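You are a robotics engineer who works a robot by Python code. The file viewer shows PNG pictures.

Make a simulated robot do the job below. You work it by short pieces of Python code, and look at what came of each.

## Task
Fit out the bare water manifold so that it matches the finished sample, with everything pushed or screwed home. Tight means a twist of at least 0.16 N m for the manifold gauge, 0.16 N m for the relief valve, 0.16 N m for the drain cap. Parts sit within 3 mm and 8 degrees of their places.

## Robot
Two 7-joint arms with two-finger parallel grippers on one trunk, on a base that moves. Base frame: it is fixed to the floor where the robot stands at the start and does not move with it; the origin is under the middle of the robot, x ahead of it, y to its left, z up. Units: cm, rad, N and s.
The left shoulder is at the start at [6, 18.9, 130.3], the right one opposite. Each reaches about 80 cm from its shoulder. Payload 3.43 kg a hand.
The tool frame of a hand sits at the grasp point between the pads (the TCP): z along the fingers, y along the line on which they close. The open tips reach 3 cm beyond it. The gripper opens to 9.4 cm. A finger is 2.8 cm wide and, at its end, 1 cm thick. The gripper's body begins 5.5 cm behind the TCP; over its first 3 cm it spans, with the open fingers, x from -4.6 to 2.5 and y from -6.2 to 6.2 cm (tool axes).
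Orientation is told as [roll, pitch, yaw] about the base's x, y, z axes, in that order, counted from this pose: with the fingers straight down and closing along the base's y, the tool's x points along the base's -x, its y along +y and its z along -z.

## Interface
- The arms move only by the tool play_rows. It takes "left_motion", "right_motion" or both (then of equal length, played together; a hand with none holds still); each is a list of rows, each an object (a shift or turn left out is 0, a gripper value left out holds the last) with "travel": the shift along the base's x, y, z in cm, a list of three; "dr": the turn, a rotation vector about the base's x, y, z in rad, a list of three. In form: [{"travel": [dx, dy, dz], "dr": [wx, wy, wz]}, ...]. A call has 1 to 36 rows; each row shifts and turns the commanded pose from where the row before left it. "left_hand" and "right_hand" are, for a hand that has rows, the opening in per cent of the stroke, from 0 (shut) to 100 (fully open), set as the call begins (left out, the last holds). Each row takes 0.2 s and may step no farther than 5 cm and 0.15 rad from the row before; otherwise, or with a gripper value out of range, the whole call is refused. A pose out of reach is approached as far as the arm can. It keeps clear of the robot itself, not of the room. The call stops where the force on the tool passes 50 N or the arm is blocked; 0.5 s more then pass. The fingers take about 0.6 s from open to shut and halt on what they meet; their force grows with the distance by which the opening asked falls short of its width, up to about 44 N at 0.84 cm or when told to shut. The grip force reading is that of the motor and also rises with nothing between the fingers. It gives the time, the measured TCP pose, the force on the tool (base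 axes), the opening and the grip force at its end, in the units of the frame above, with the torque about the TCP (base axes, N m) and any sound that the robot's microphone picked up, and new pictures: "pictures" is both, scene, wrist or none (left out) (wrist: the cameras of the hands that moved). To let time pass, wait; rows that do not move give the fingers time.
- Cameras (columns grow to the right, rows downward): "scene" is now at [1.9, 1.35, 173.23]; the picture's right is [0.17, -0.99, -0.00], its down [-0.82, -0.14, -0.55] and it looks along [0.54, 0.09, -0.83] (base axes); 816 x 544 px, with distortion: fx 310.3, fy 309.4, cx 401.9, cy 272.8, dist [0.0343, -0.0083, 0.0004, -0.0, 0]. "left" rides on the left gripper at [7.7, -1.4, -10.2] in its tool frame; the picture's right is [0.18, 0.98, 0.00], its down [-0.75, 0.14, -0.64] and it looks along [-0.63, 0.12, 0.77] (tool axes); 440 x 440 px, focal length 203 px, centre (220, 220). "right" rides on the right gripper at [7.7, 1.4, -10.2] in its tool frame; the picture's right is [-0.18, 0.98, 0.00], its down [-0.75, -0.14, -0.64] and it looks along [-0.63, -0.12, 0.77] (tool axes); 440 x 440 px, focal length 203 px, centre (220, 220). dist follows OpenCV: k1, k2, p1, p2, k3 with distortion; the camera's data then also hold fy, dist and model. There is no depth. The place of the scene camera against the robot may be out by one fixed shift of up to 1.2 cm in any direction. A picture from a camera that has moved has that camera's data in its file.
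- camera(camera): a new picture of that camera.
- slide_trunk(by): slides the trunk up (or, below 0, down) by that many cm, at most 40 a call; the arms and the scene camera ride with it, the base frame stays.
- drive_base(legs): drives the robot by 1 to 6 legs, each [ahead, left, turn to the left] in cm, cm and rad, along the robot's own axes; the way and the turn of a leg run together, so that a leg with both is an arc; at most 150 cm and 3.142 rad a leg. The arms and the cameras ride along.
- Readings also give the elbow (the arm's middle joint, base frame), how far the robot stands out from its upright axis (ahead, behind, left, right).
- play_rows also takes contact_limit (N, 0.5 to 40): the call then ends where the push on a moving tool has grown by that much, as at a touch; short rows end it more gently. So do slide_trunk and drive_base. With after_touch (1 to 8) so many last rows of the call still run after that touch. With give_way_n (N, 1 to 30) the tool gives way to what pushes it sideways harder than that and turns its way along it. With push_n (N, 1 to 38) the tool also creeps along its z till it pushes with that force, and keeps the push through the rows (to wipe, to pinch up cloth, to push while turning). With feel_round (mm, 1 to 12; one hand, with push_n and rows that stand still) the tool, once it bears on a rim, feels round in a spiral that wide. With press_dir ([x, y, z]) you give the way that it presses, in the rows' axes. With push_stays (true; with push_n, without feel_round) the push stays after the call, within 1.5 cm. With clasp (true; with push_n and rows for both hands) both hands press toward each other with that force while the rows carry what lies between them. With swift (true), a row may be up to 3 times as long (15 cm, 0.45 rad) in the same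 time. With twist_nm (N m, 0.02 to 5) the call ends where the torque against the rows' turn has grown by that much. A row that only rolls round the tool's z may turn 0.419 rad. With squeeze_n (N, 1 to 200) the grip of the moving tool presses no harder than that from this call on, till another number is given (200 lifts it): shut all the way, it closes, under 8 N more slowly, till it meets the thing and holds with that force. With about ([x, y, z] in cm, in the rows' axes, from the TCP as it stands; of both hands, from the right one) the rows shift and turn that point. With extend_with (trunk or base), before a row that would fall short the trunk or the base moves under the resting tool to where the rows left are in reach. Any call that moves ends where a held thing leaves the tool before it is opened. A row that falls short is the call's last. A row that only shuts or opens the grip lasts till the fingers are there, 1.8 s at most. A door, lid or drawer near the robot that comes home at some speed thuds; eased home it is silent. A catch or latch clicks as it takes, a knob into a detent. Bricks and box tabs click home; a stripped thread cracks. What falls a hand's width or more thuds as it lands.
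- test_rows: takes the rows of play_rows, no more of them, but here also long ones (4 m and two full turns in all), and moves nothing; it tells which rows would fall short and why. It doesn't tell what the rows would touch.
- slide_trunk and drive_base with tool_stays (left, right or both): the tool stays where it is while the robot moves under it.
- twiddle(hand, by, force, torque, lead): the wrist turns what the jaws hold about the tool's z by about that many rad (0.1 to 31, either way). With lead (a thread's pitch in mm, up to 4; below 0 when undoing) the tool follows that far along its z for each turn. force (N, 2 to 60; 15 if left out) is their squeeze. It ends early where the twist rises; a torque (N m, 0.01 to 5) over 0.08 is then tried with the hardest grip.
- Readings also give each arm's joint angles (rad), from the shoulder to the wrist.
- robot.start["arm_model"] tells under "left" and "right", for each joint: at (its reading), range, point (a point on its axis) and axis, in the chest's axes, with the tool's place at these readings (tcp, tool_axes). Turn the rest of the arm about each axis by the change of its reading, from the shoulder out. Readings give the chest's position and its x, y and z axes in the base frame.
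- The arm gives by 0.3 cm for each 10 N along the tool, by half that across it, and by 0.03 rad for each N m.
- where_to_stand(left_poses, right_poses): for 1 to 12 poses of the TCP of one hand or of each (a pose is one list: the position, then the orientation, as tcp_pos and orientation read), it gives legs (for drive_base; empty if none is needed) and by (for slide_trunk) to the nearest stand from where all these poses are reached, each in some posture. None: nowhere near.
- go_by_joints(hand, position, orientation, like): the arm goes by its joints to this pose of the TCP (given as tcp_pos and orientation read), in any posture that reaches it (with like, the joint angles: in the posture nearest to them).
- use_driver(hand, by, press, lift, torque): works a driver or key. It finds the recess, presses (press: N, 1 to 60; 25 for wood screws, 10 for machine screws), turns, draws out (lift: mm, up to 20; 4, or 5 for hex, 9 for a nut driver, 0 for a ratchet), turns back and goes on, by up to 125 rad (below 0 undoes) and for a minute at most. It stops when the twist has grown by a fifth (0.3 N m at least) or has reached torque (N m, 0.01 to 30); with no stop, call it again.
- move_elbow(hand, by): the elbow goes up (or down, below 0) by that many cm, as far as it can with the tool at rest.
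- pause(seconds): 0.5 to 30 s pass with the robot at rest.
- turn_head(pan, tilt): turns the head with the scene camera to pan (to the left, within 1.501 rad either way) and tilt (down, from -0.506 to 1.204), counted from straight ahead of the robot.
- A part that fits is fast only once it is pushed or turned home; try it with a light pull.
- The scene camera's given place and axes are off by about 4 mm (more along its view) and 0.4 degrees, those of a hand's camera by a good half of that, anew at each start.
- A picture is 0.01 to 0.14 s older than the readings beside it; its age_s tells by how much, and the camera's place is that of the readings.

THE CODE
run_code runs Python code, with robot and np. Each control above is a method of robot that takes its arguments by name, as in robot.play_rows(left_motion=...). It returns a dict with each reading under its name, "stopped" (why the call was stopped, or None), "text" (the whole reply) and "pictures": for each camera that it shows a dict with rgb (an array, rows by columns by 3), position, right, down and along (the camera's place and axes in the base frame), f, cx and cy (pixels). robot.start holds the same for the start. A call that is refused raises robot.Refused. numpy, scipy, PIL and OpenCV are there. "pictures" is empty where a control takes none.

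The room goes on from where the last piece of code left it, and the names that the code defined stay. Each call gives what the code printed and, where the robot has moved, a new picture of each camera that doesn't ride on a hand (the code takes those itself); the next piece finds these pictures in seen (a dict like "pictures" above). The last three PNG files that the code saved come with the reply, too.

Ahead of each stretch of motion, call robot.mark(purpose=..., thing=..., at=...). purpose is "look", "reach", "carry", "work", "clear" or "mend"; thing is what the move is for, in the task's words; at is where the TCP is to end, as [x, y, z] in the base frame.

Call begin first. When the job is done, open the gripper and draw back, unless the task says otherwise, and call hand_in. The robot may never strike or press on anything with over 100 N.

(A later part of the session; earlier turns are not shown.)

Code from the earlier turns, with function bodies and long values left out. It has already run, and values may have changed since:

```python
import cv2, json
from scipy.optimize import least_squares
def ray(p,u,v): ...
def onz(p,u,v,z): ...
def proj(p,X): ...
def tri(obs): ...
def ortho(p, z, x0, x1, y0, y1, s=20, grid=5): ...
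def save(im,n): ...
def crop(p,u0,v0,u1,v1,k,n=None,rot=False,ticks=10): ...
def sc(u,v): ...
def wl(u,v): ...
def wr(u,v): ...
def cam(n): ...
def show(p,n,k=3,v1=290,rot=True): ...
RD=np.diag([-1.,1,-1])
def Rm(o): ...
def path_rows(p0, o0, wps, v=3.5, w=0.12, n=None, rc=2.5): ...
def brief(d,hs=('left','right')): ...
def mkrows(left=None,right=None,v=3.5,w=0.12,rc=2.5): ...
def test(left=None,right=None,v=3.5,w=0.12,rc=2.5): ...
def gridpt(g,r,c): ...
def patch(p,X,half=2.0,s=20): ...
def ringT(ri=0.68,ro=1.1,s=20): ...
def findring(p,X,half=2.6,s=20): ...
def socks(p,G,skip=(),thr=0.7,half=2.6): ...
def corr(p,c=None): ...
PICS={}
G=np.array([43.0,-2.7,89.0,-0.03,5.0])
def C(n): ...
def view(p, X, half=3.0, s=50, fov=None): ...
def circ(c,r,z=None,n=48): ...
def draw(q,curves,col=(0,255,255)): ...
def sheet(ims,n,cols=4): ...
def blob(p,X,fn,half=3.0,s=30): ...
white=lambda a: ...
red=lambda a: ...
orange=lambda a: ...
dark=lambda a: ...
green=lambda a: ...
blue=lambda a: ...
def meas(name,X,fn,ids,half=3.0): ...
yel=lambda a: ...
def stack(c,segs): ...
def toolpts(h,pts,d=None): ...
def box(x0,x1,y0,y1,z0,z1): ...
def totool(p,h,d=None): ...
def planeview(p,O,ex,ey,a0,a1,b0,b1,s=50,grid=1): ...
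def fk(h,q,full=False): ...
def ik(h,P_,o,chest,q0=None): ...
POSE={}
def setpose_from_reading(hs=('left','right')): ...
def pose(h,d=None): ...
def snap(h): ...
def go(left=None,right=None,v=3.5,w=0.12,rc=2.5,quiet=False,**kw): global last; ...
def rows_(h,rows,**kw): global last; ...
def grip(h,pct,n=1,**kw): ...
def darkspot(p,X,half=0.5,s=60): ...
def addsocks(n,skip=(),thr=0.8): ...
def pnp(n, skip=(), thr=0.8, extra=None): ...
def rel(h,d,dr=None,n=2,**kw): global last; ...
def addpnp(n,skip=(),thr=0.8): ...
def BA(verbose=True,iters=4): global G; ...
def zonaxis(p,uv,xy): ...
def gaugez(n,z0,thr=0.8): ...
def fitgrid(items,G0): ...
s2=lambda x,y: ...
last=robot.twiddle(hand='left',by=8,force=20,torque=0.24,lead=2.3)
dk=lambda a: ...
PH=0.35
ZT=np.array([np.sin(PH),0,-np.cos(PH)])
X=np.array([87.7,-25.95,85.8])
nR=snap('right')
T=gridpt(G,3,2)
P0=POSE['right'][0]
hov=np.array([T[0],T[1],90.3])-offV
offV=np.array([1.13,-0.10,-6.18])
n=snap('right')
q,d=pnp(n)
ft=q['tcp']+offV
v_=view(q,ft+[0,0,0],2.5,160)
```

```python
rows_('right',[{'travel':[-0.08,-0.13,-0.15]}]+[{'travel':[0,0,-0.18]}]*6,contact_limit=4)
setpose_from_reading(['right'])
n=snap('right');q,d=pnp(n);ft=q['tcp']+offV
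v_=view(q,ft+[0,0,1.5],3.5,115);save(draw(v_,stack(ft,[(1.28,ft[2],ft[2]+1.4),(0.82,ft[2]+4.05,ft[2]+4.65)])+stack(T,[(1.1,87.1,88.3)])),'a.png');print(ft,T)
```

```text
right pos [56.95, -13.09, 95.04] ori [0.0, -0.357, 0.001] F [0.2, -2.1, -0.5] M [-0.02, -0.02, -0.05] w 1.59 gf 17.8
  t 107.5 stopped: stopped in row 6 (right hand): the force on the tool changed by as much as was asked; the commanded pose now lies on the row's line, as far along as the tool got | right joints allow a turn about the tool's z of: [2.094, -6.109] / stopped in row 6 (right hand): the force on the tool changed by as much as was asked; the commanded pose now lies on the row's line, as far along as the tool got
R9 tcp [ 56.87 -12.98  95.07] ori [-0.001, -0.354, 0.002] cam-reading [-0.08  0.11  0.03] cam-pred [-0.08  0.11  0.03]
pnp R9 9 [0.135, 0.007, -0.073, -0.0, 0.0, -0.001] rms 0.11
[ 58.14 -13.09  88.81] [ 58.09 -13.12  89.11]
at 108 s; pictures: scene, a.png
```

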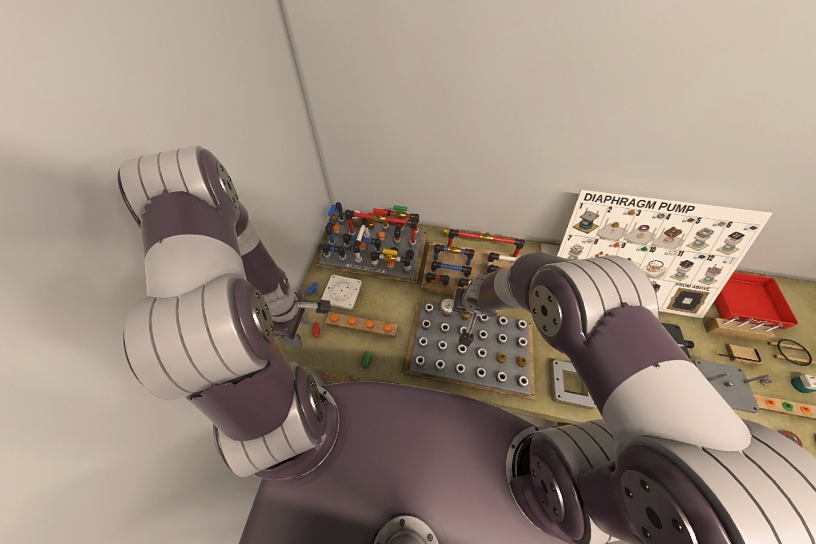

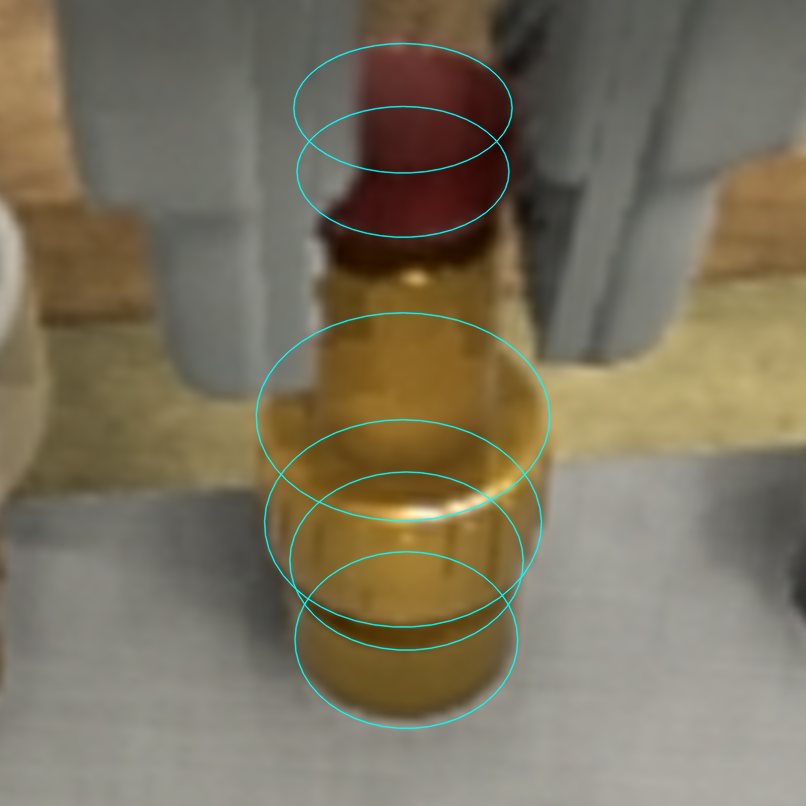

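```python
robot.mark(purpose='work',thing='relief valve',at=[T[0],T[1],95.3])
ab=(np.array([T[0],T[1],91.5])-q['tcp']).tolist()
rws=[{'travel':[0,0,-0.012],'dr':[0,0,-0.1]}]*7
print(robot.test_rows(right_motion=rws,about=ab)['text'],last['right_joint angles'])
rows_('right',rws,about=ab,twist_nm=0.2)
setpose_from_reading(['right'])
n=snap('right');q,d=pnp(n);show(PICS[n],'r.png');print(q['tcp'],last['right_joint angles'])
```

```text
every row is in reach [-0.344, -0.094, 1.553, 1.246, -0.874, 0.152, 1.192]
right pos [57.18, -12.41, 95.11] ori [-0.003, -0.355, -0.695] F [-2.7, 1.2, 2.1] M [-0.02, 0.13, -0.01] w 1.59 gf 18.8
  t 109.2 stopped: None | right joints allow a turn about the tool's z of: [1.222, -5.76]
R10 tcp [ 57.17 -12.21  95.05] ori [-0.005, -0.353, -0.696] cam-reading [-0.01  0.2  -0.06] cam-pred [-0.01  0.2  -0.06]
pnp R10 9 [0.143, -0.11, -0.072, -0.0, 0.0, 0.003] rms 0.14
[ 57.33 -12.3   94.98] [-0.471, 0.091, 1.452, 1.112, -0.782, 0.471, 1.868]
at 109 s; pictures: scene, r.png
```

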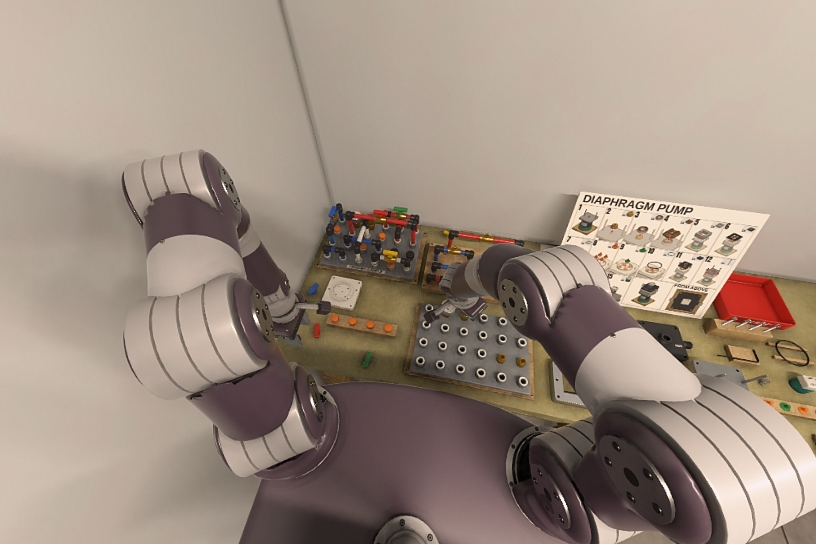

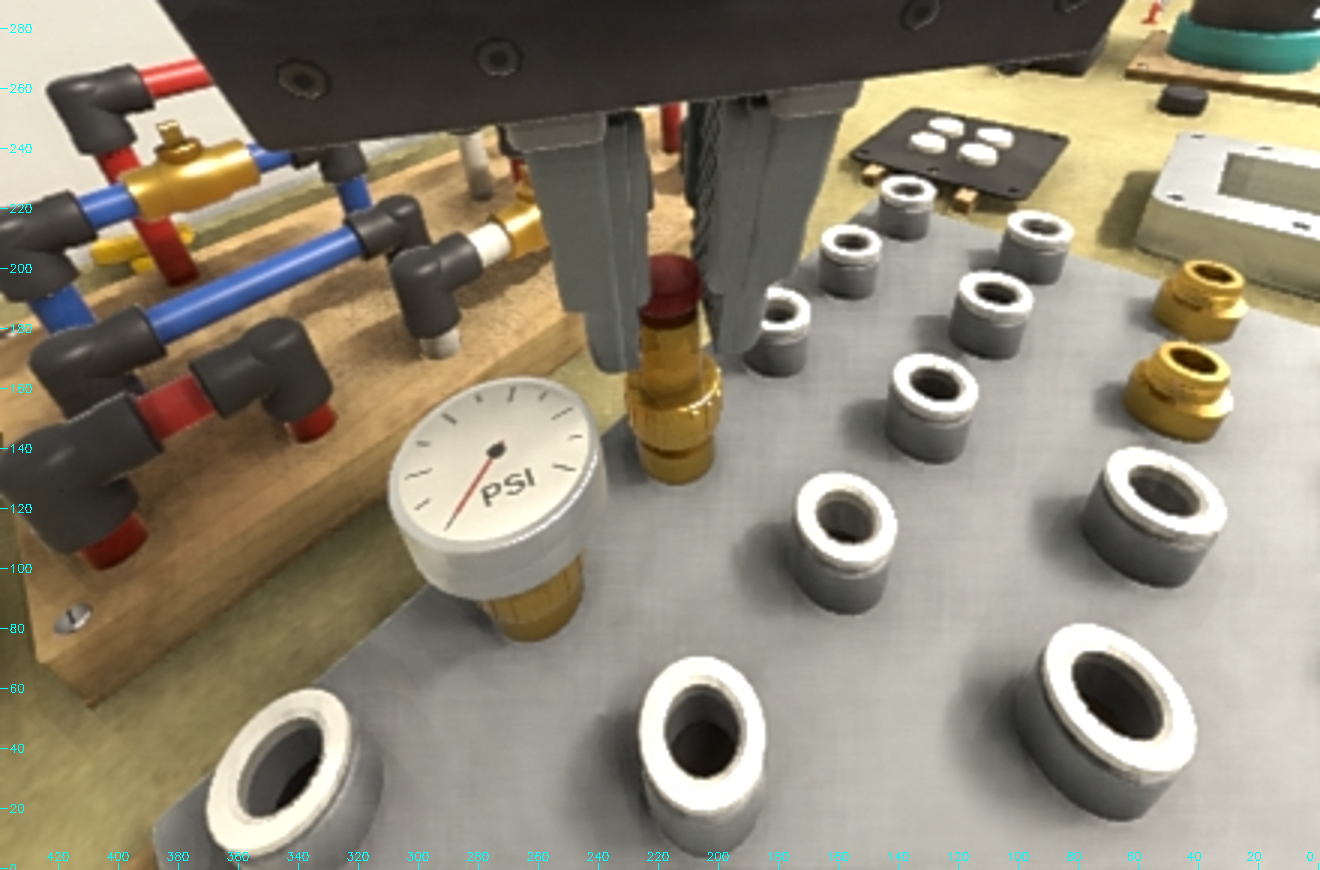

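```python
POSE['right']=(q['tcp'].copy(),q['ori'].copy())
grip('right',29)
go(right=[([T[0],T[1],95.8],[0,0,0.3])],w=0.13)
n=snap('right');q,d=pnp(n);show(PICS[n],'r.png');print(q['tcp'],T,last['right_joint angles'])
ft=np.array([T[0],T[1],88.8])
v_=view(q,ft+[0,0,2.5],3.5,115);save(draw(v_,stack(ft,[(1.28,ft[2],ft[2]+1.4),(0.82,ft[2]+4.05,ft[2]+4.65)])),'a.png')
```

```text
right pos [57.21, -12.46, 95.13] ori [-0.004, -0.355, -0.697] F [0.3, -0.3, -0.2] M [0.01, -0.03, 0.01] w 2.69 gf 0.0
  t 110.2 stopped: None | right joints allow a turn about the tool's z of: [1.222, -5.76]
right pos [57.95, -13.25, 95.85] ori [0.003, -0.003, 0.296] F [0.5, 0.3, 0.1] M [-0.02, 0.03, -0.03] w 2.69 gf 0.0
  t 112.9 stopped: None | right joints allow a turn about the tool's z of: [2.967, -2.967]
R11 tcp [ 57.94 -13.17  95.92] ori [0.003, -0.002, 0.298] cam-reading [-0.01  0.08  0.07] cam-pred [-0.15 -0.06  0.12]
pnp R11 10 [0.095, -0.141, -0.069, -0.0, 0.0, -0.001] rms 0.12
[ 58.04 -13.32  95.85] [ 58.09 -13.12  89.11] [-0.26, 0.49, 0.716, 1.552, 0.012, 0.38, -0.049]
at 113 s; pictures: scene, r.png, a.png
```

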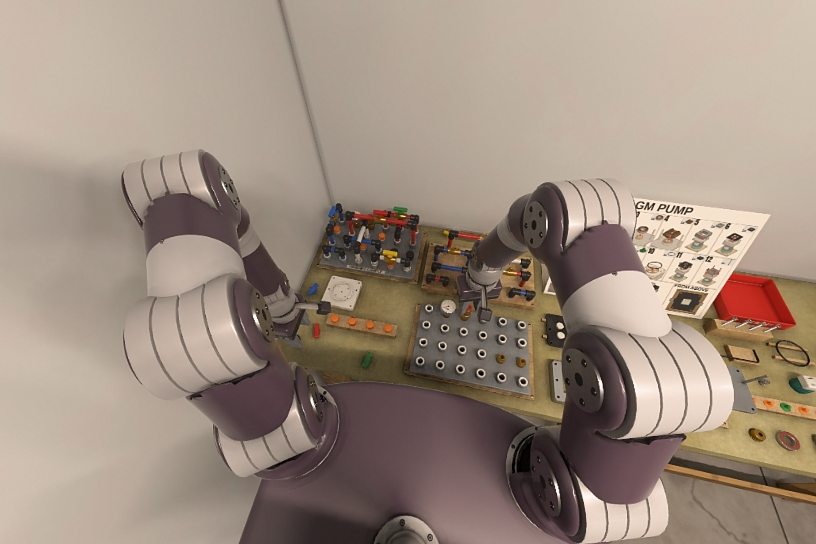

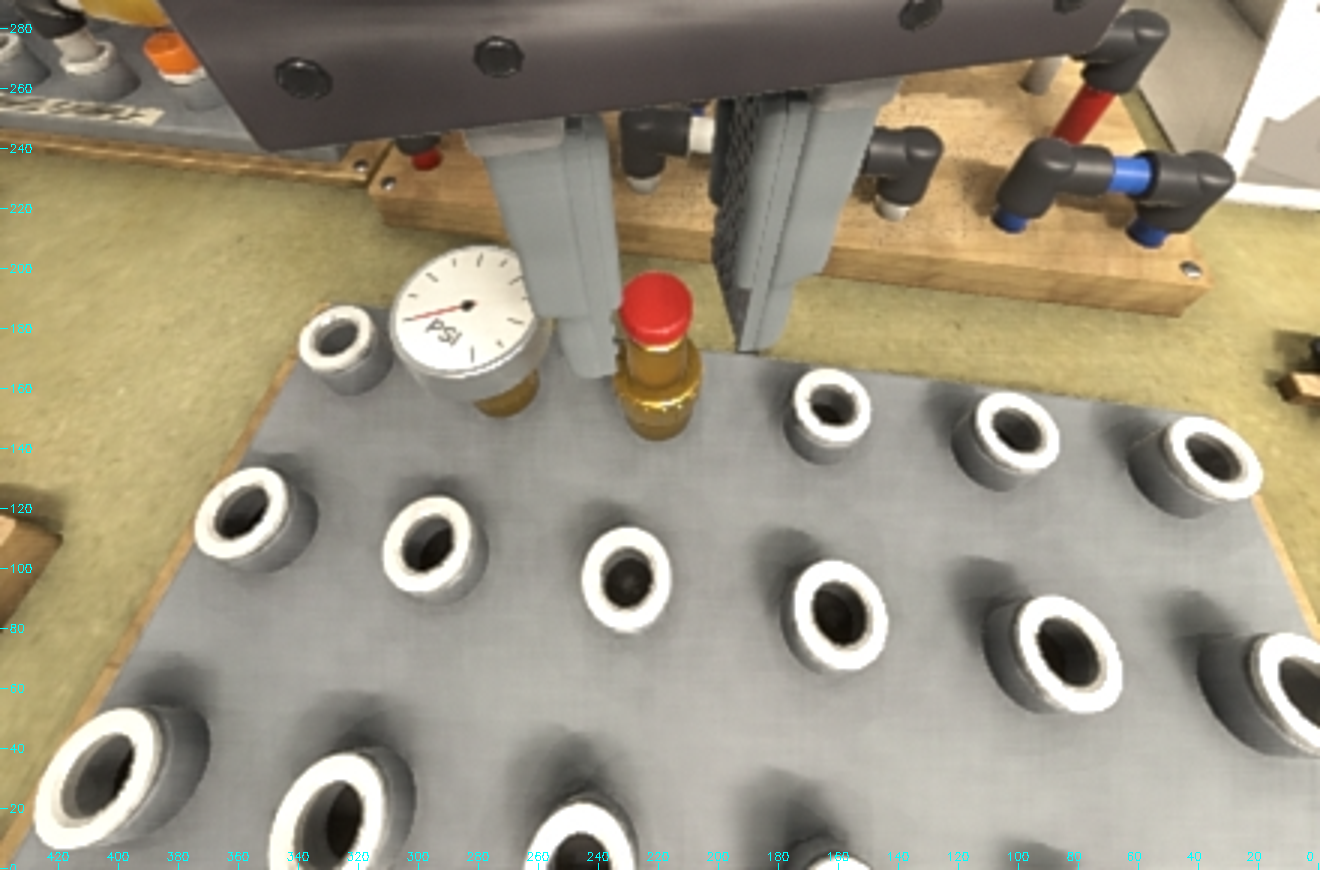

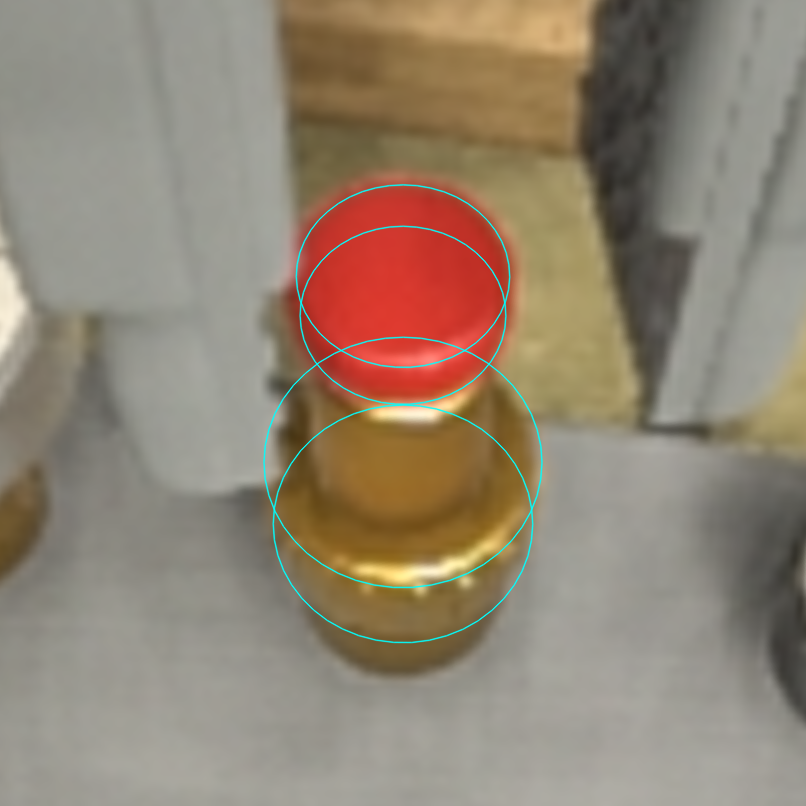

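```python
rel('right',[0.04,0.16,-0.1],n=1)
last=robot.twiddle(hand='right',by=22,force=22,torque=0.24,lead=1.8);brief(last,['right'])
setpose_from_reading(['right'])
n=snap('right');q,d=pnp(n,thr=0.75);show(PICS[n],'r.png');print(q['tcp'],T)
ft=np.array([T[0],T[1],88.3])
v_=view(q,ft+[0,0,2.5],3.5,115);save(draw(v_,stack(ft,[(1.28,ft[2],ft[2]+1.4),(0.88,ft[2]+4.1,ft[2]+4.7)])),'a.png')
```

```text
right pos [58.16, -13.01, 95.69] ori [0.003, -0.003, 0.296] F [0.2, 0.2, 0.2] M [0.01, 0.03, 0.01] w 2.69 gf 0.1
  t 113.5 stopped: None | right joints allow a turn about the tool's z of: [2.967, -2.967]
right pos [58.07, -13.18, 95.37] ori [-0.001, -0.015, -0.71] F [0.0, -0.6, -0.3] M [0.01, -0.02, 0.01] w 2.54 gf 0.1
  t 184.9 stopped: the twist at the wrist rose to the torque asked for | fingers rolled: 19.757 / strokes: 9 / stopped: the twist at the wrist rose to the torque asked for
R12 tcp [ 58.17 -13.04  95.44] ori [-0.004, -0.016, -0.708] cam-reading [0.1  0.14 0.07] cam-pred [0.1  0.14 0.07]
pnp R12 9 [0.007, 0.017, -0.126, 0.001, 0.0, -0.0] rms 0.13
[ 58.17 -13.01  95.31] [ 58.09 -13.12  89.11]
at 185 s; pictures: scene, r.png, a.png
```

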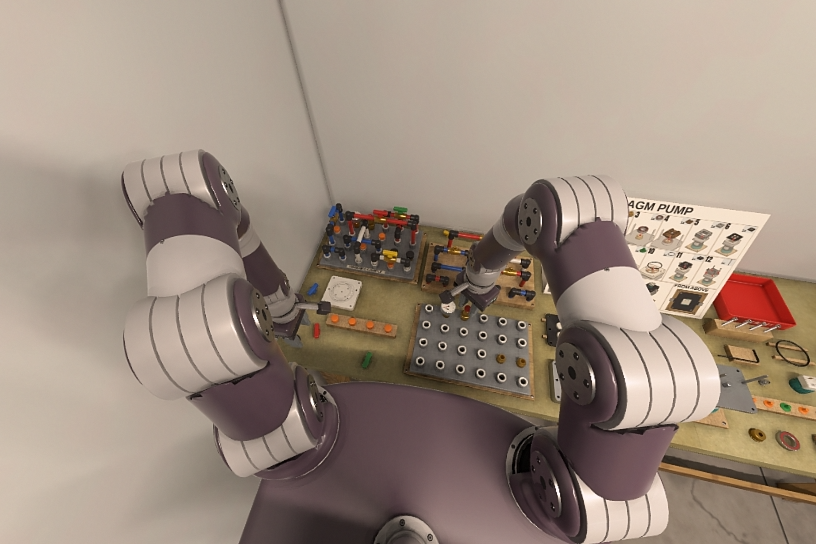

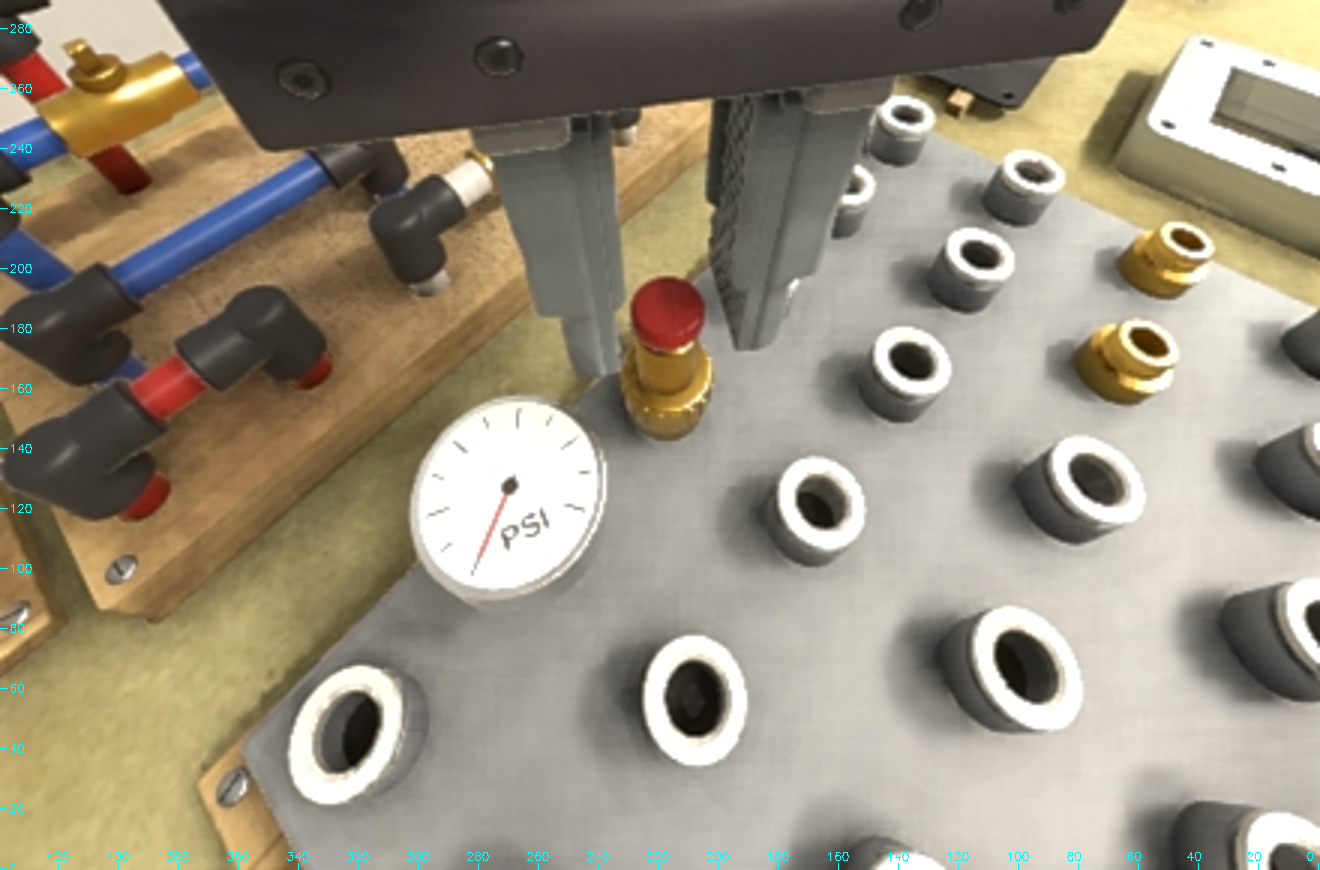

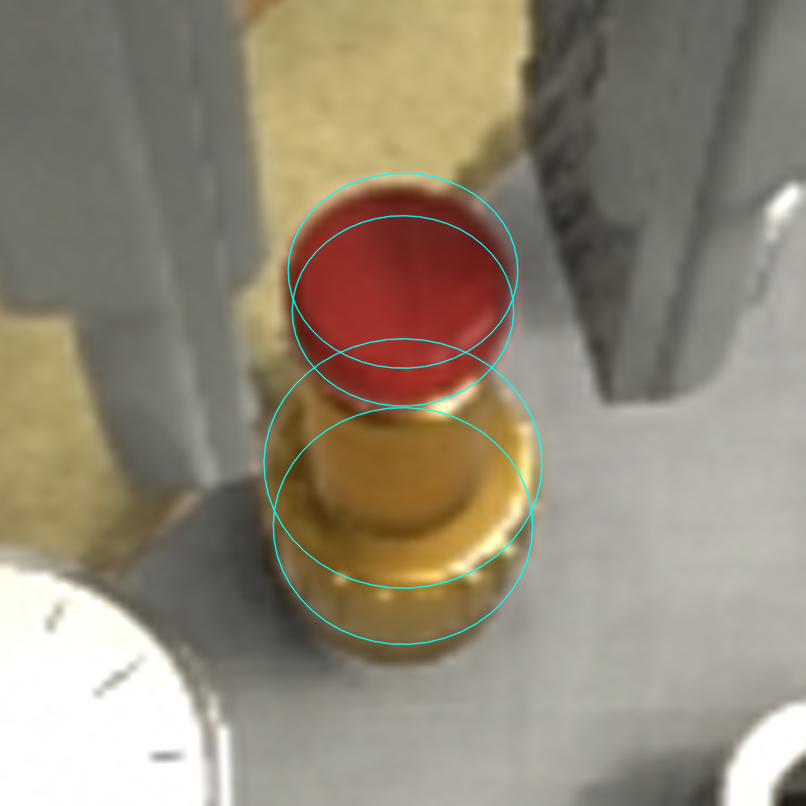

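```python
import io,contextlib
def quiet(f,*a,**k):
    with contextlib.redirect_stdout(io.StringIO()): return f(*a,**k)
for n in('R7','R8','R9','R10','R11','R12'): quiet(addpnp,n)
BA(False)
from scipy.ndimage import map_coordinates
from scipy.optimize import minimize
from scipy.spatial import ConvexHull
def edgefit(p,c,r_,z0,z1,score=None,fit_r=True,half=2.6,s=40,rng=0.35,name=None):
    # fit the xy (and radius) of an upright cylinder from its silhouette
    c=np.array([c[0],c[1],(z0+z1)/2],float);q=view(p,c,half,s);im=cv2.GaussianBlur(q['rgb'].astype(np.float32),(0,0),1.0)
    f_=score(im) if score else -im.mean(2)
    x=np.array([c[0],c[1],r_])
    def sil(x):
        t=np.linspace(0,2*np.pi,40,endpoint=False);out=[];nn=[]
        ax=proj(q,[x[0],x[1],z1])-proj(q,[x[0],x[1],z0])
        for z,sg in((z1,1),(z0,-1)):
            P=proj(q,np.stack([x[0]+x[2]*np.cos(t),x[1]+x[2]*np.sin(t),np.full(40,z)],1));tg=np.roll(P,-1,0)-np.roll(P,1,0)
            N=np.stack([tg[:,1],-tg[:,0]],1);N/=np.linalg.norm(N,axis=1)[:,None];N*=np.sign(((P-P.mean(0))*N).sum(1))[:,None]
            out.append(P);nn.append(N*1);out[-1]=(P,N,(N@ax)*sg>=0)
        return out
    for it in range(3):
        S_=sil(x);E=[];M=[];Nn=[]
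        for P,N,m in S_:
            ts=np.arange(-rng*s,rng*s+.1,0.5);pts=P[:,None]+N[:,None]*ts[None,:,None]
            val=map_coordinates(f_,[pts[...,1],pts[...,0]],order=1,mode='nearest');g=-(np.roll(val,-2,1)-np.roll(val,2,1));g[:,:2]=g[:,-2:]=-1e9
            k=g.argmax(1);E.append(P+N*ts[k][:,None]);M.append(m);Nn.append(N)
        def res(y):
            y=np.r_[y[:2],y[2] if fit_r else r_]
            return np.concatenate([((P-e)*N_).sum(1)[m] for (P,N,_),e,m,N_ in zip(sil(y),E,M,Nn)])
        sol=least_squares(res,x,loss='cauchy',f_scale=1.0);x=np.r_[sol.x[:2],sol.x[2] if fit_r else r_]
    if name: save(cv2.resize(draw(q,stack(x,[(x[2],z0,z1)])),None,fx=2,fy=2),name)
    return x,float(np.median(np.abs(sol.fun))/s)
for n in('L14','L0','L1'): print(n,edgefit(C(n),[44.8,31.35],1.27,85.1,86.25))
c2=onz(C('R1'),38.8,160.8,85.7);print(c2)
for n in('R1','R0','S0','S1'): print(n,edgefit(C(n),c2,1.27,85.1,86.25))
```

```text
G [43.4004, -2.6511, 89.0353, -0.0311, 4.9993] sd [0.027, 0.034, 0.105, 0.001, 0.003]
left [-0.0526, 0.0785, 0.0998, 0.0007, 0.0029, 0.0003] sd [0.03, 0.07, 0.08] mount [  7.57  -1.43 -10.17]
right [0.0753, 0.0687, 0.4838, -0.0029, 0.0057, -0.0007] sd [0.04, 0.09, 0.07] mount [ 7.33  1.41 -9.87]
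scene [-0.3502, 0.2324, 0.941, -0.001, 0.0036, 0.0024] sd [0.23, 0.25, 0.15] mount 
L14 (array([44.82, 31.37,  1.26]), 0.012145939775740387)
L0 (array([44.74, 31.13,  1.25]), 0.011553424283919683)
L1 (array([44.77, 31.27,  1.26]), 0.04058065515700619)
[ 49.74 -55.89  85.7 ]
R1 (array([ 49.7 , -55.8 ,   1.22]), 0.012955827269081916)
R0 (array([ 49.51, -56.07,   1.22]), 0.018733759577825082)
S0 (array([ 49.66, -55.92,   1.27]), 0.018685663569145538)
S1 (array([ 49.63, -55.92,   1.26]), 0.025333499596223517)
at 185 s; pictures: none, as the robot has not moved
```

```python
nS=snap('scene')
crop(PICS['S1'],560,290,660,400,6,'a.png');crop(PICS[nS],620,310,780,440,6,'b.png');crop(PICS['S3'],620,310,780,440,6,'c.png')
```

```text
at 185 s; pictures: a.png, b.png, c.png
```

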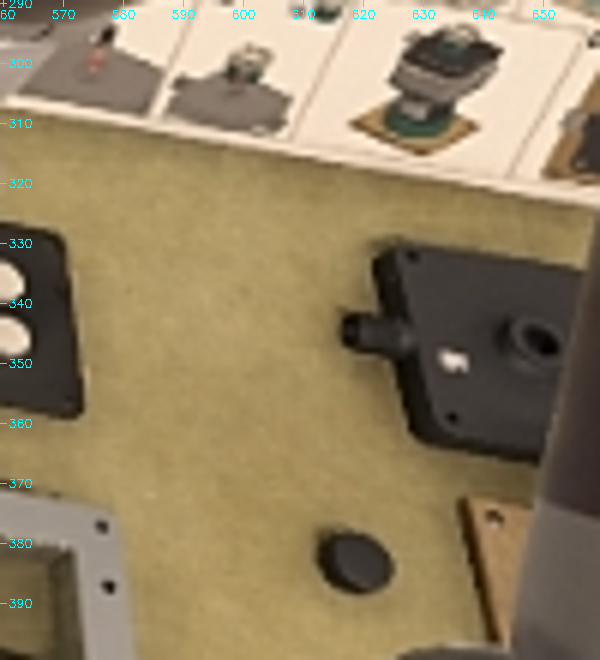

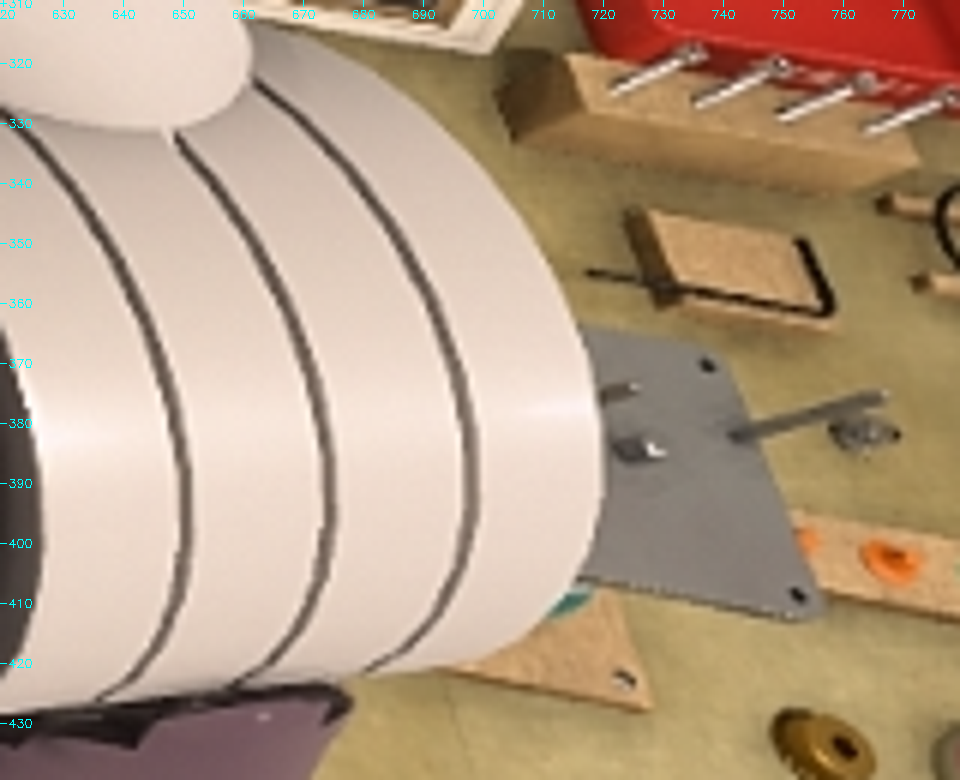

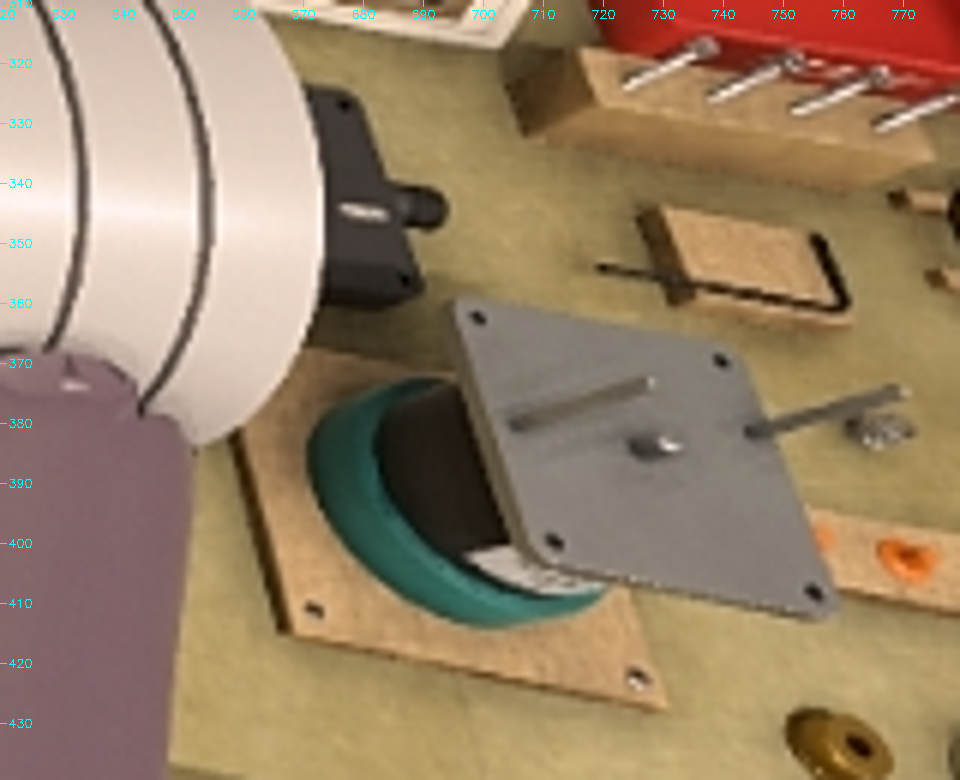

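```python
print(onz(C('S3'),667,415,85.8),onz(C('S3'),696,360,94),onz(C('S3'),709,403,94))
ZTAB=85.04
def zt(o): return (Rm(o)@RD)[:,2]
oL=[0,-0.12,1.57];tipL=np.array([44.8,31.35,85.42]);tcpL=tipL-3*zt(oL)
Rp=POSE['right'][0]
robot.mark(purpose='reach',thing='drain cap',at=tcpL.tolist())
go(left=[(tcpL-4*zt(oL),oL),(tcpL,None)],right=[(Rp+[0,0,3.5],None),([50.5,-52,98],[0,0,0]),([49.65,-55.9,93.5],None)],right_hand=46,left_hand=46,rc=2)
print(last['stands out'])
nL=snap('left');nR=snap('right');show(PICS[nL],'l.png');show(PICS[nR],'r.png')
print(edgefit(C(nL),[44.8,31.35],1.26,ZTAB,ZTAB+1.15,name='a.png'),toolpts('left',[0,0,3]))
c2,e=edgefit(C(nR),[49.65,-55.9],1.26,ZTAB,ZTAB+1.15);print(c2,e)
```

```text
[ 41.53 -60.78  85.8 ] [ 52.6 -64.6  94. ] [ 43.19 -64.03  94.  ]
left pos [44.58, 30.82, 88.4] ori [-0.004, -0.116, 1.572] F [-0.2, -0.5, -0.3] M [-0.01, 0.0, -0.01] w 4.37 gf 0.1
right pos [49.66, -56.27, 93.41] ori [0.002, 0.0, -0.006] F [-0.4, -0.4, -1.1] M [-0.01, -0.01, -0.01] w 4.35 gf 0.1
  t 189.0 stopped: None | left joints allow a turn about the tool's z of: [6.283, -1.571] / right joints allow a turn about the tool's z of: [3.84, -2.094]
[38.9, 26.1, 38.8, 57.7]
L15 tcp [44.76 30.79 88.38] ori [-0.005, -0.119, 1.571] cam-reading [ 0.18 -0.03 -0.02] cam-pred [-0.04 -0.2  -0.02]
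R13 tcp [ 49.76 -56.11  93.59] ori [0.003, -0.0, -0.005] cam-reading [0.1  0.16 0.18] cam-pred [ 0.11 -0.21  0.09]
(array([44.78, 31.3 ,  1.27]), 0.013814844335545645) [44.77 31.15 85.4 ]
[ 49.84 -56.     1.26] 0.010393315359780126
at 189 s; pictures: scene, l.png, r.png, a.png
```

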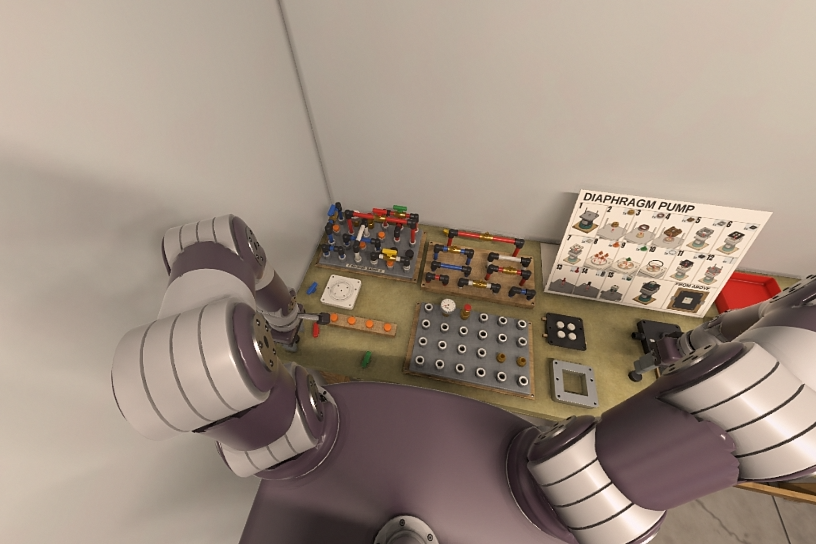

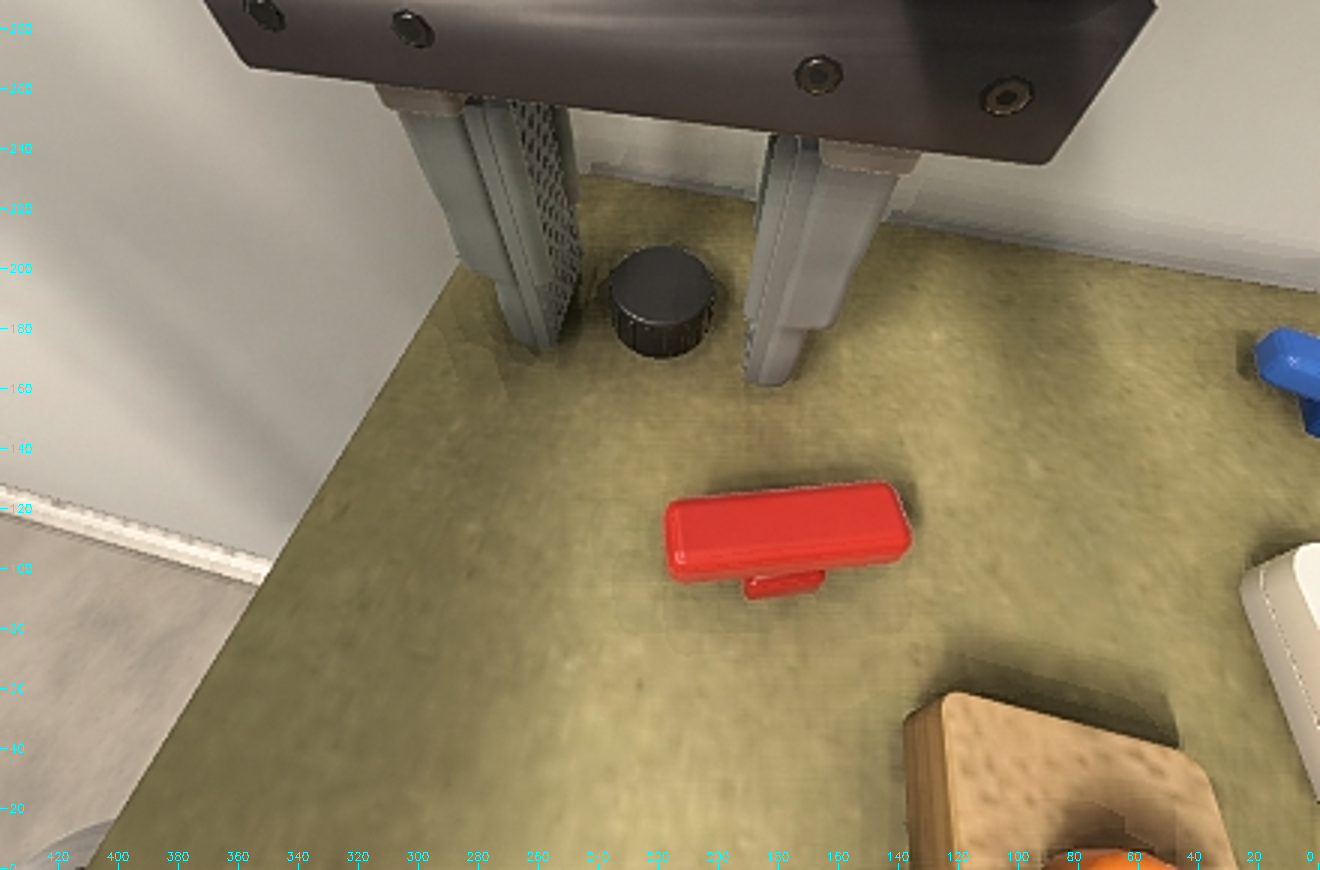

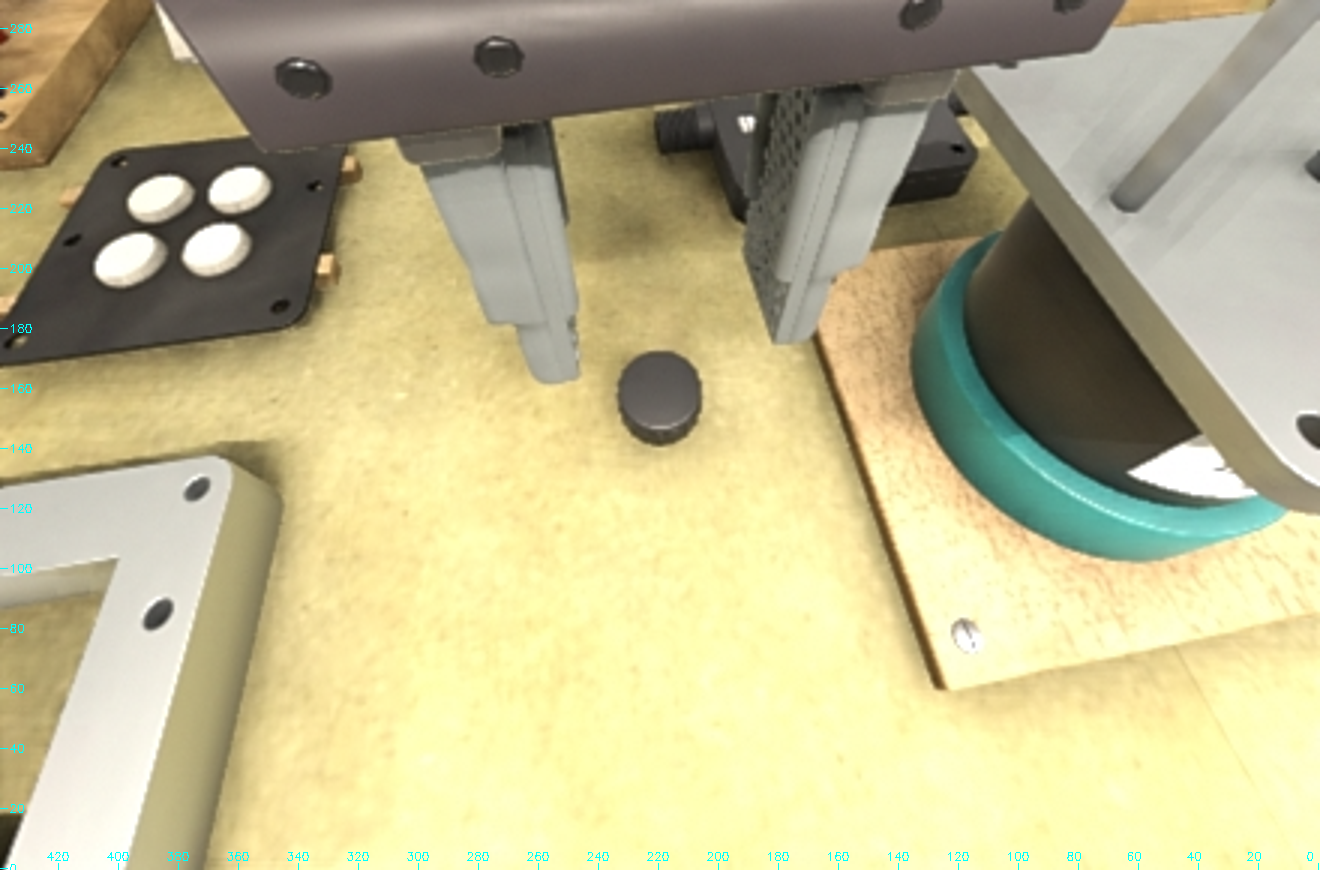

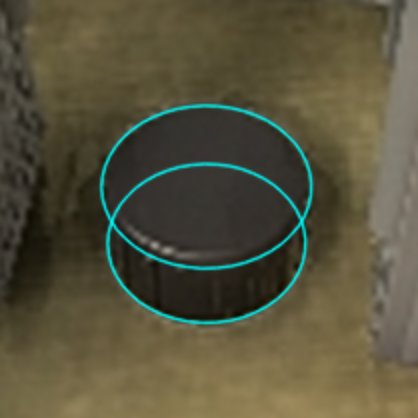

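```python
grip('left',22)
nL=snap('left');x,e=edgefit(C(nL),[44.8,31.3],1.26,ZTAB,ZTAB+1.15,fit_r=False,name='a.png');print(x,e)
def inhand(h,X,tcp=None,ori=None):
    P_,o=POSE[h];P_=P_ if tcp is None else tcp;o=o if ori is None else ori
    return (Rm(o)@RD).T@(np.array(X,float)-P_)
def tcpfor(X,ih,o): return np.array(X,float)-(Rm(o)@RD)@ih
ihL=inhand('left',[44.78,31.3,ZTAB]);print(ihL)
T=gridpt(G,1,4);oL=[0,-0.12,0.9]
if 2.2<last['left_width']<2.7:
    hov=tcpfor([T[0],T[1],90.1],ihL,oL)
    robot.mark(purpose='carry',thing='drain cap',at=(hov-[0,0,1.2]).tolist())
    go(left=[([44.8,29.5,95],None),(hov+[0,2,2],oL),(hov,None)],v=3.8)
    n=snap('left');q,d=pnp(n);show(PICS[n],'l.png')
    X=q['tcp']+(Rm(q['ori'])@RD)@ihL;print(X,T)
    v_=view(q,X,2.5,100);save(draw(v_,stack(X,[(1.26,X[2],X[2]+1.15)])),'b.png')
```

```text
left pos [44.6, 30.87, 88.4] ori [0.002, -0.121, 1.57] F [0.4, -0.8, 0.9] M [-0.02, -0.01, -0.02] w 2.53 gf 17.1
  t 190.5 stopped: None | left joints allow a turn about the tool's z of: [6.283, -1.571]
L16 tcp [44.86 30.83 88.47] ori [0.001, -0.121, 1.571] cam-reading [ 0.26 -0.04  0.07] cam-pred [0.1  0.03 0.09]
[44.8  31.38  1.26] 0.022951972498883783
[-0.06  0.07  3.46]
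left pos [47.25, -23.2, 93.56] ori [-0.004, -0.118, 0.9] F [-0.4, -0.2, 0.9] M [0.01, 0.0, 0.02] w 2.53 gf 17.2
  t 194.6 stopped: None | left joints allow a turn about the tool's z of: [5.061, -0.873]
L17 tcp [ 47.4  -23.22  93.54] ori [-0.001, -0.117, 0.899] cam-reading [ 0.15 -0.02 -0.02] cam-pred [-0.14 -0.02  0.01]
pnp L17 7 [0.107, 0.007, 0.002, 0.0, -0.0, 0.002] rms 0.11
[ 47.72 -22.8   90.11] [ 47.78 -22.79  89.04]
at 195 s; pictures: scene, a.png, l.png, b.png
```

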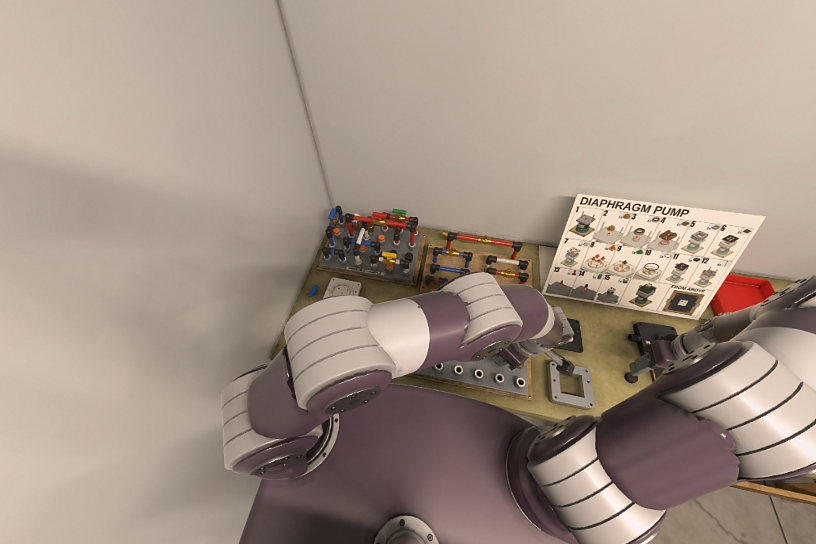

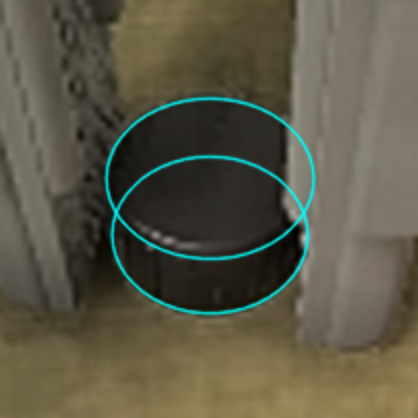

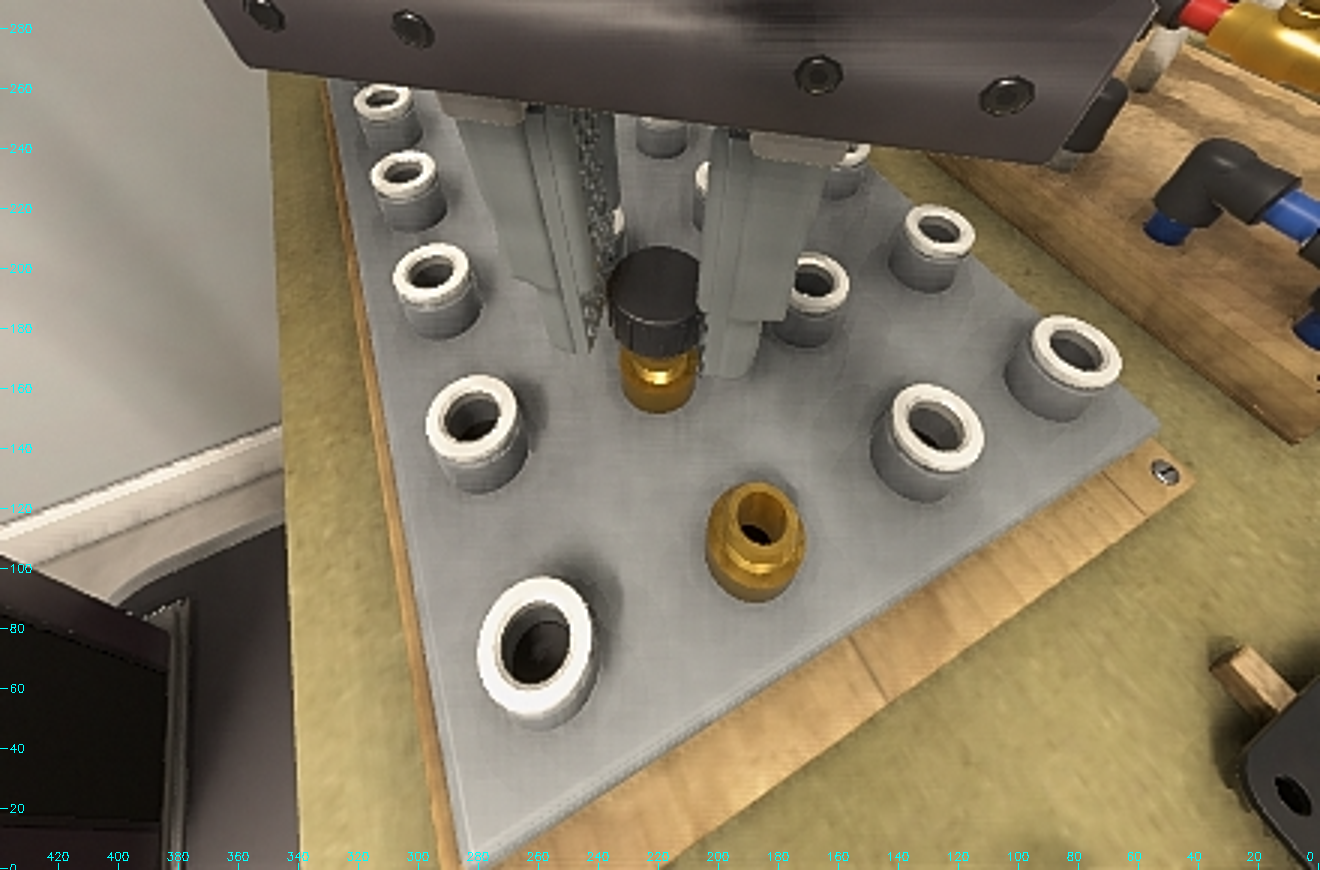

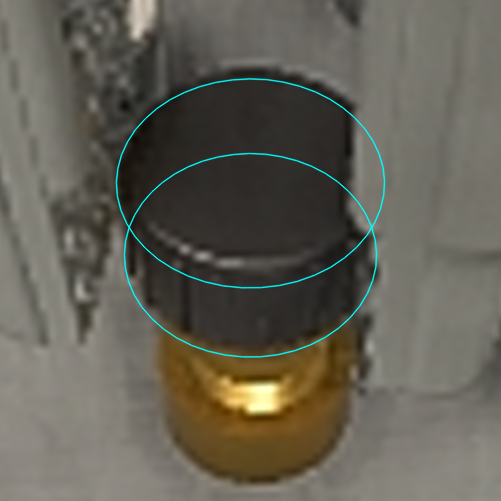

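```python
rows_('left',[{'travel':[0.02,-0.03,-0.4]},{'travel':[0,0,-0.3]}]+[{'travel':[0,0,-0.18]}]*6,contact_limit=4)
setpose_from_reading(['left'])
n=snap('left');q,d=pnp(n);X=q['tcp']+(Rm(q['ori'])@RD)@ihL;print(X,T)
v_=view(q,X,2.5,100);save(draw(v_,stack(X,[(1.26,X[2],X[2]+1.15)])),'b.png')
if X[2]<88.98 and np.linalg.norm(X[:2]-T[:2])<0.2:
    robot.mark(purpose='work',thing='drain cap',at=[T[0],T[1],92.1])
    ab=(np.array([T[0],T[1],89.5])-q['tcp']).tolist()
    rows_('left',[{'travel':[0,0,-0.012],'dr':[0,0,-0.12]}]*6,about=ab,twist_nm=0.2)
    setpose_from_reading(['left']);n=snap('left');q,d=pnp(n);POSE['left']=(q['tcp'].copy(),q['ori'].copy())
    grip('left',37)
    go(left=[([T[0],T[1],92.15],[0,0,0.18])])
    n=snap('left');q,d=pnp(n);show(PICS[n],'l.png');print(q['tcp'],T)
```

```text
left pos [47.34, -23.16, 92.57] ori [-0.002, -0.117, 0.902] F [-0.2, 0.0, 0.7] M [0.0, 0.02, -0.02] w 2.53 gf 17.6
  t 196.3 stopped: stopped in row 6 (left hand): the force on the tool changed by as much as was asked; the commanded pose now lies on the row's line, as far along as the tool got | left joints allow a turn about the tool's z of: [5.061, -0.873] / stopped in row 6 (left hand): the force on the tool changed by as much as was asked; the commanded pose now lies on the row's line, as far along as the tool got
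L18 tcp [ 47.47 -23.27  92.59] ori [-0.002, -0.117, 0.903] cam-reading [ 0.13 -0.11  0.02] cam-pred [ 0.13 -0.11  0.02]
pnp L18 7 [0.077, 0.002, -0.112, 0.001, 0.001, -0.0] rms 0.13
[ 47.77 -22.86  89.05] [ 47.78 -22.79  89.04]
at 196 s; pictures: scene, b.png
```

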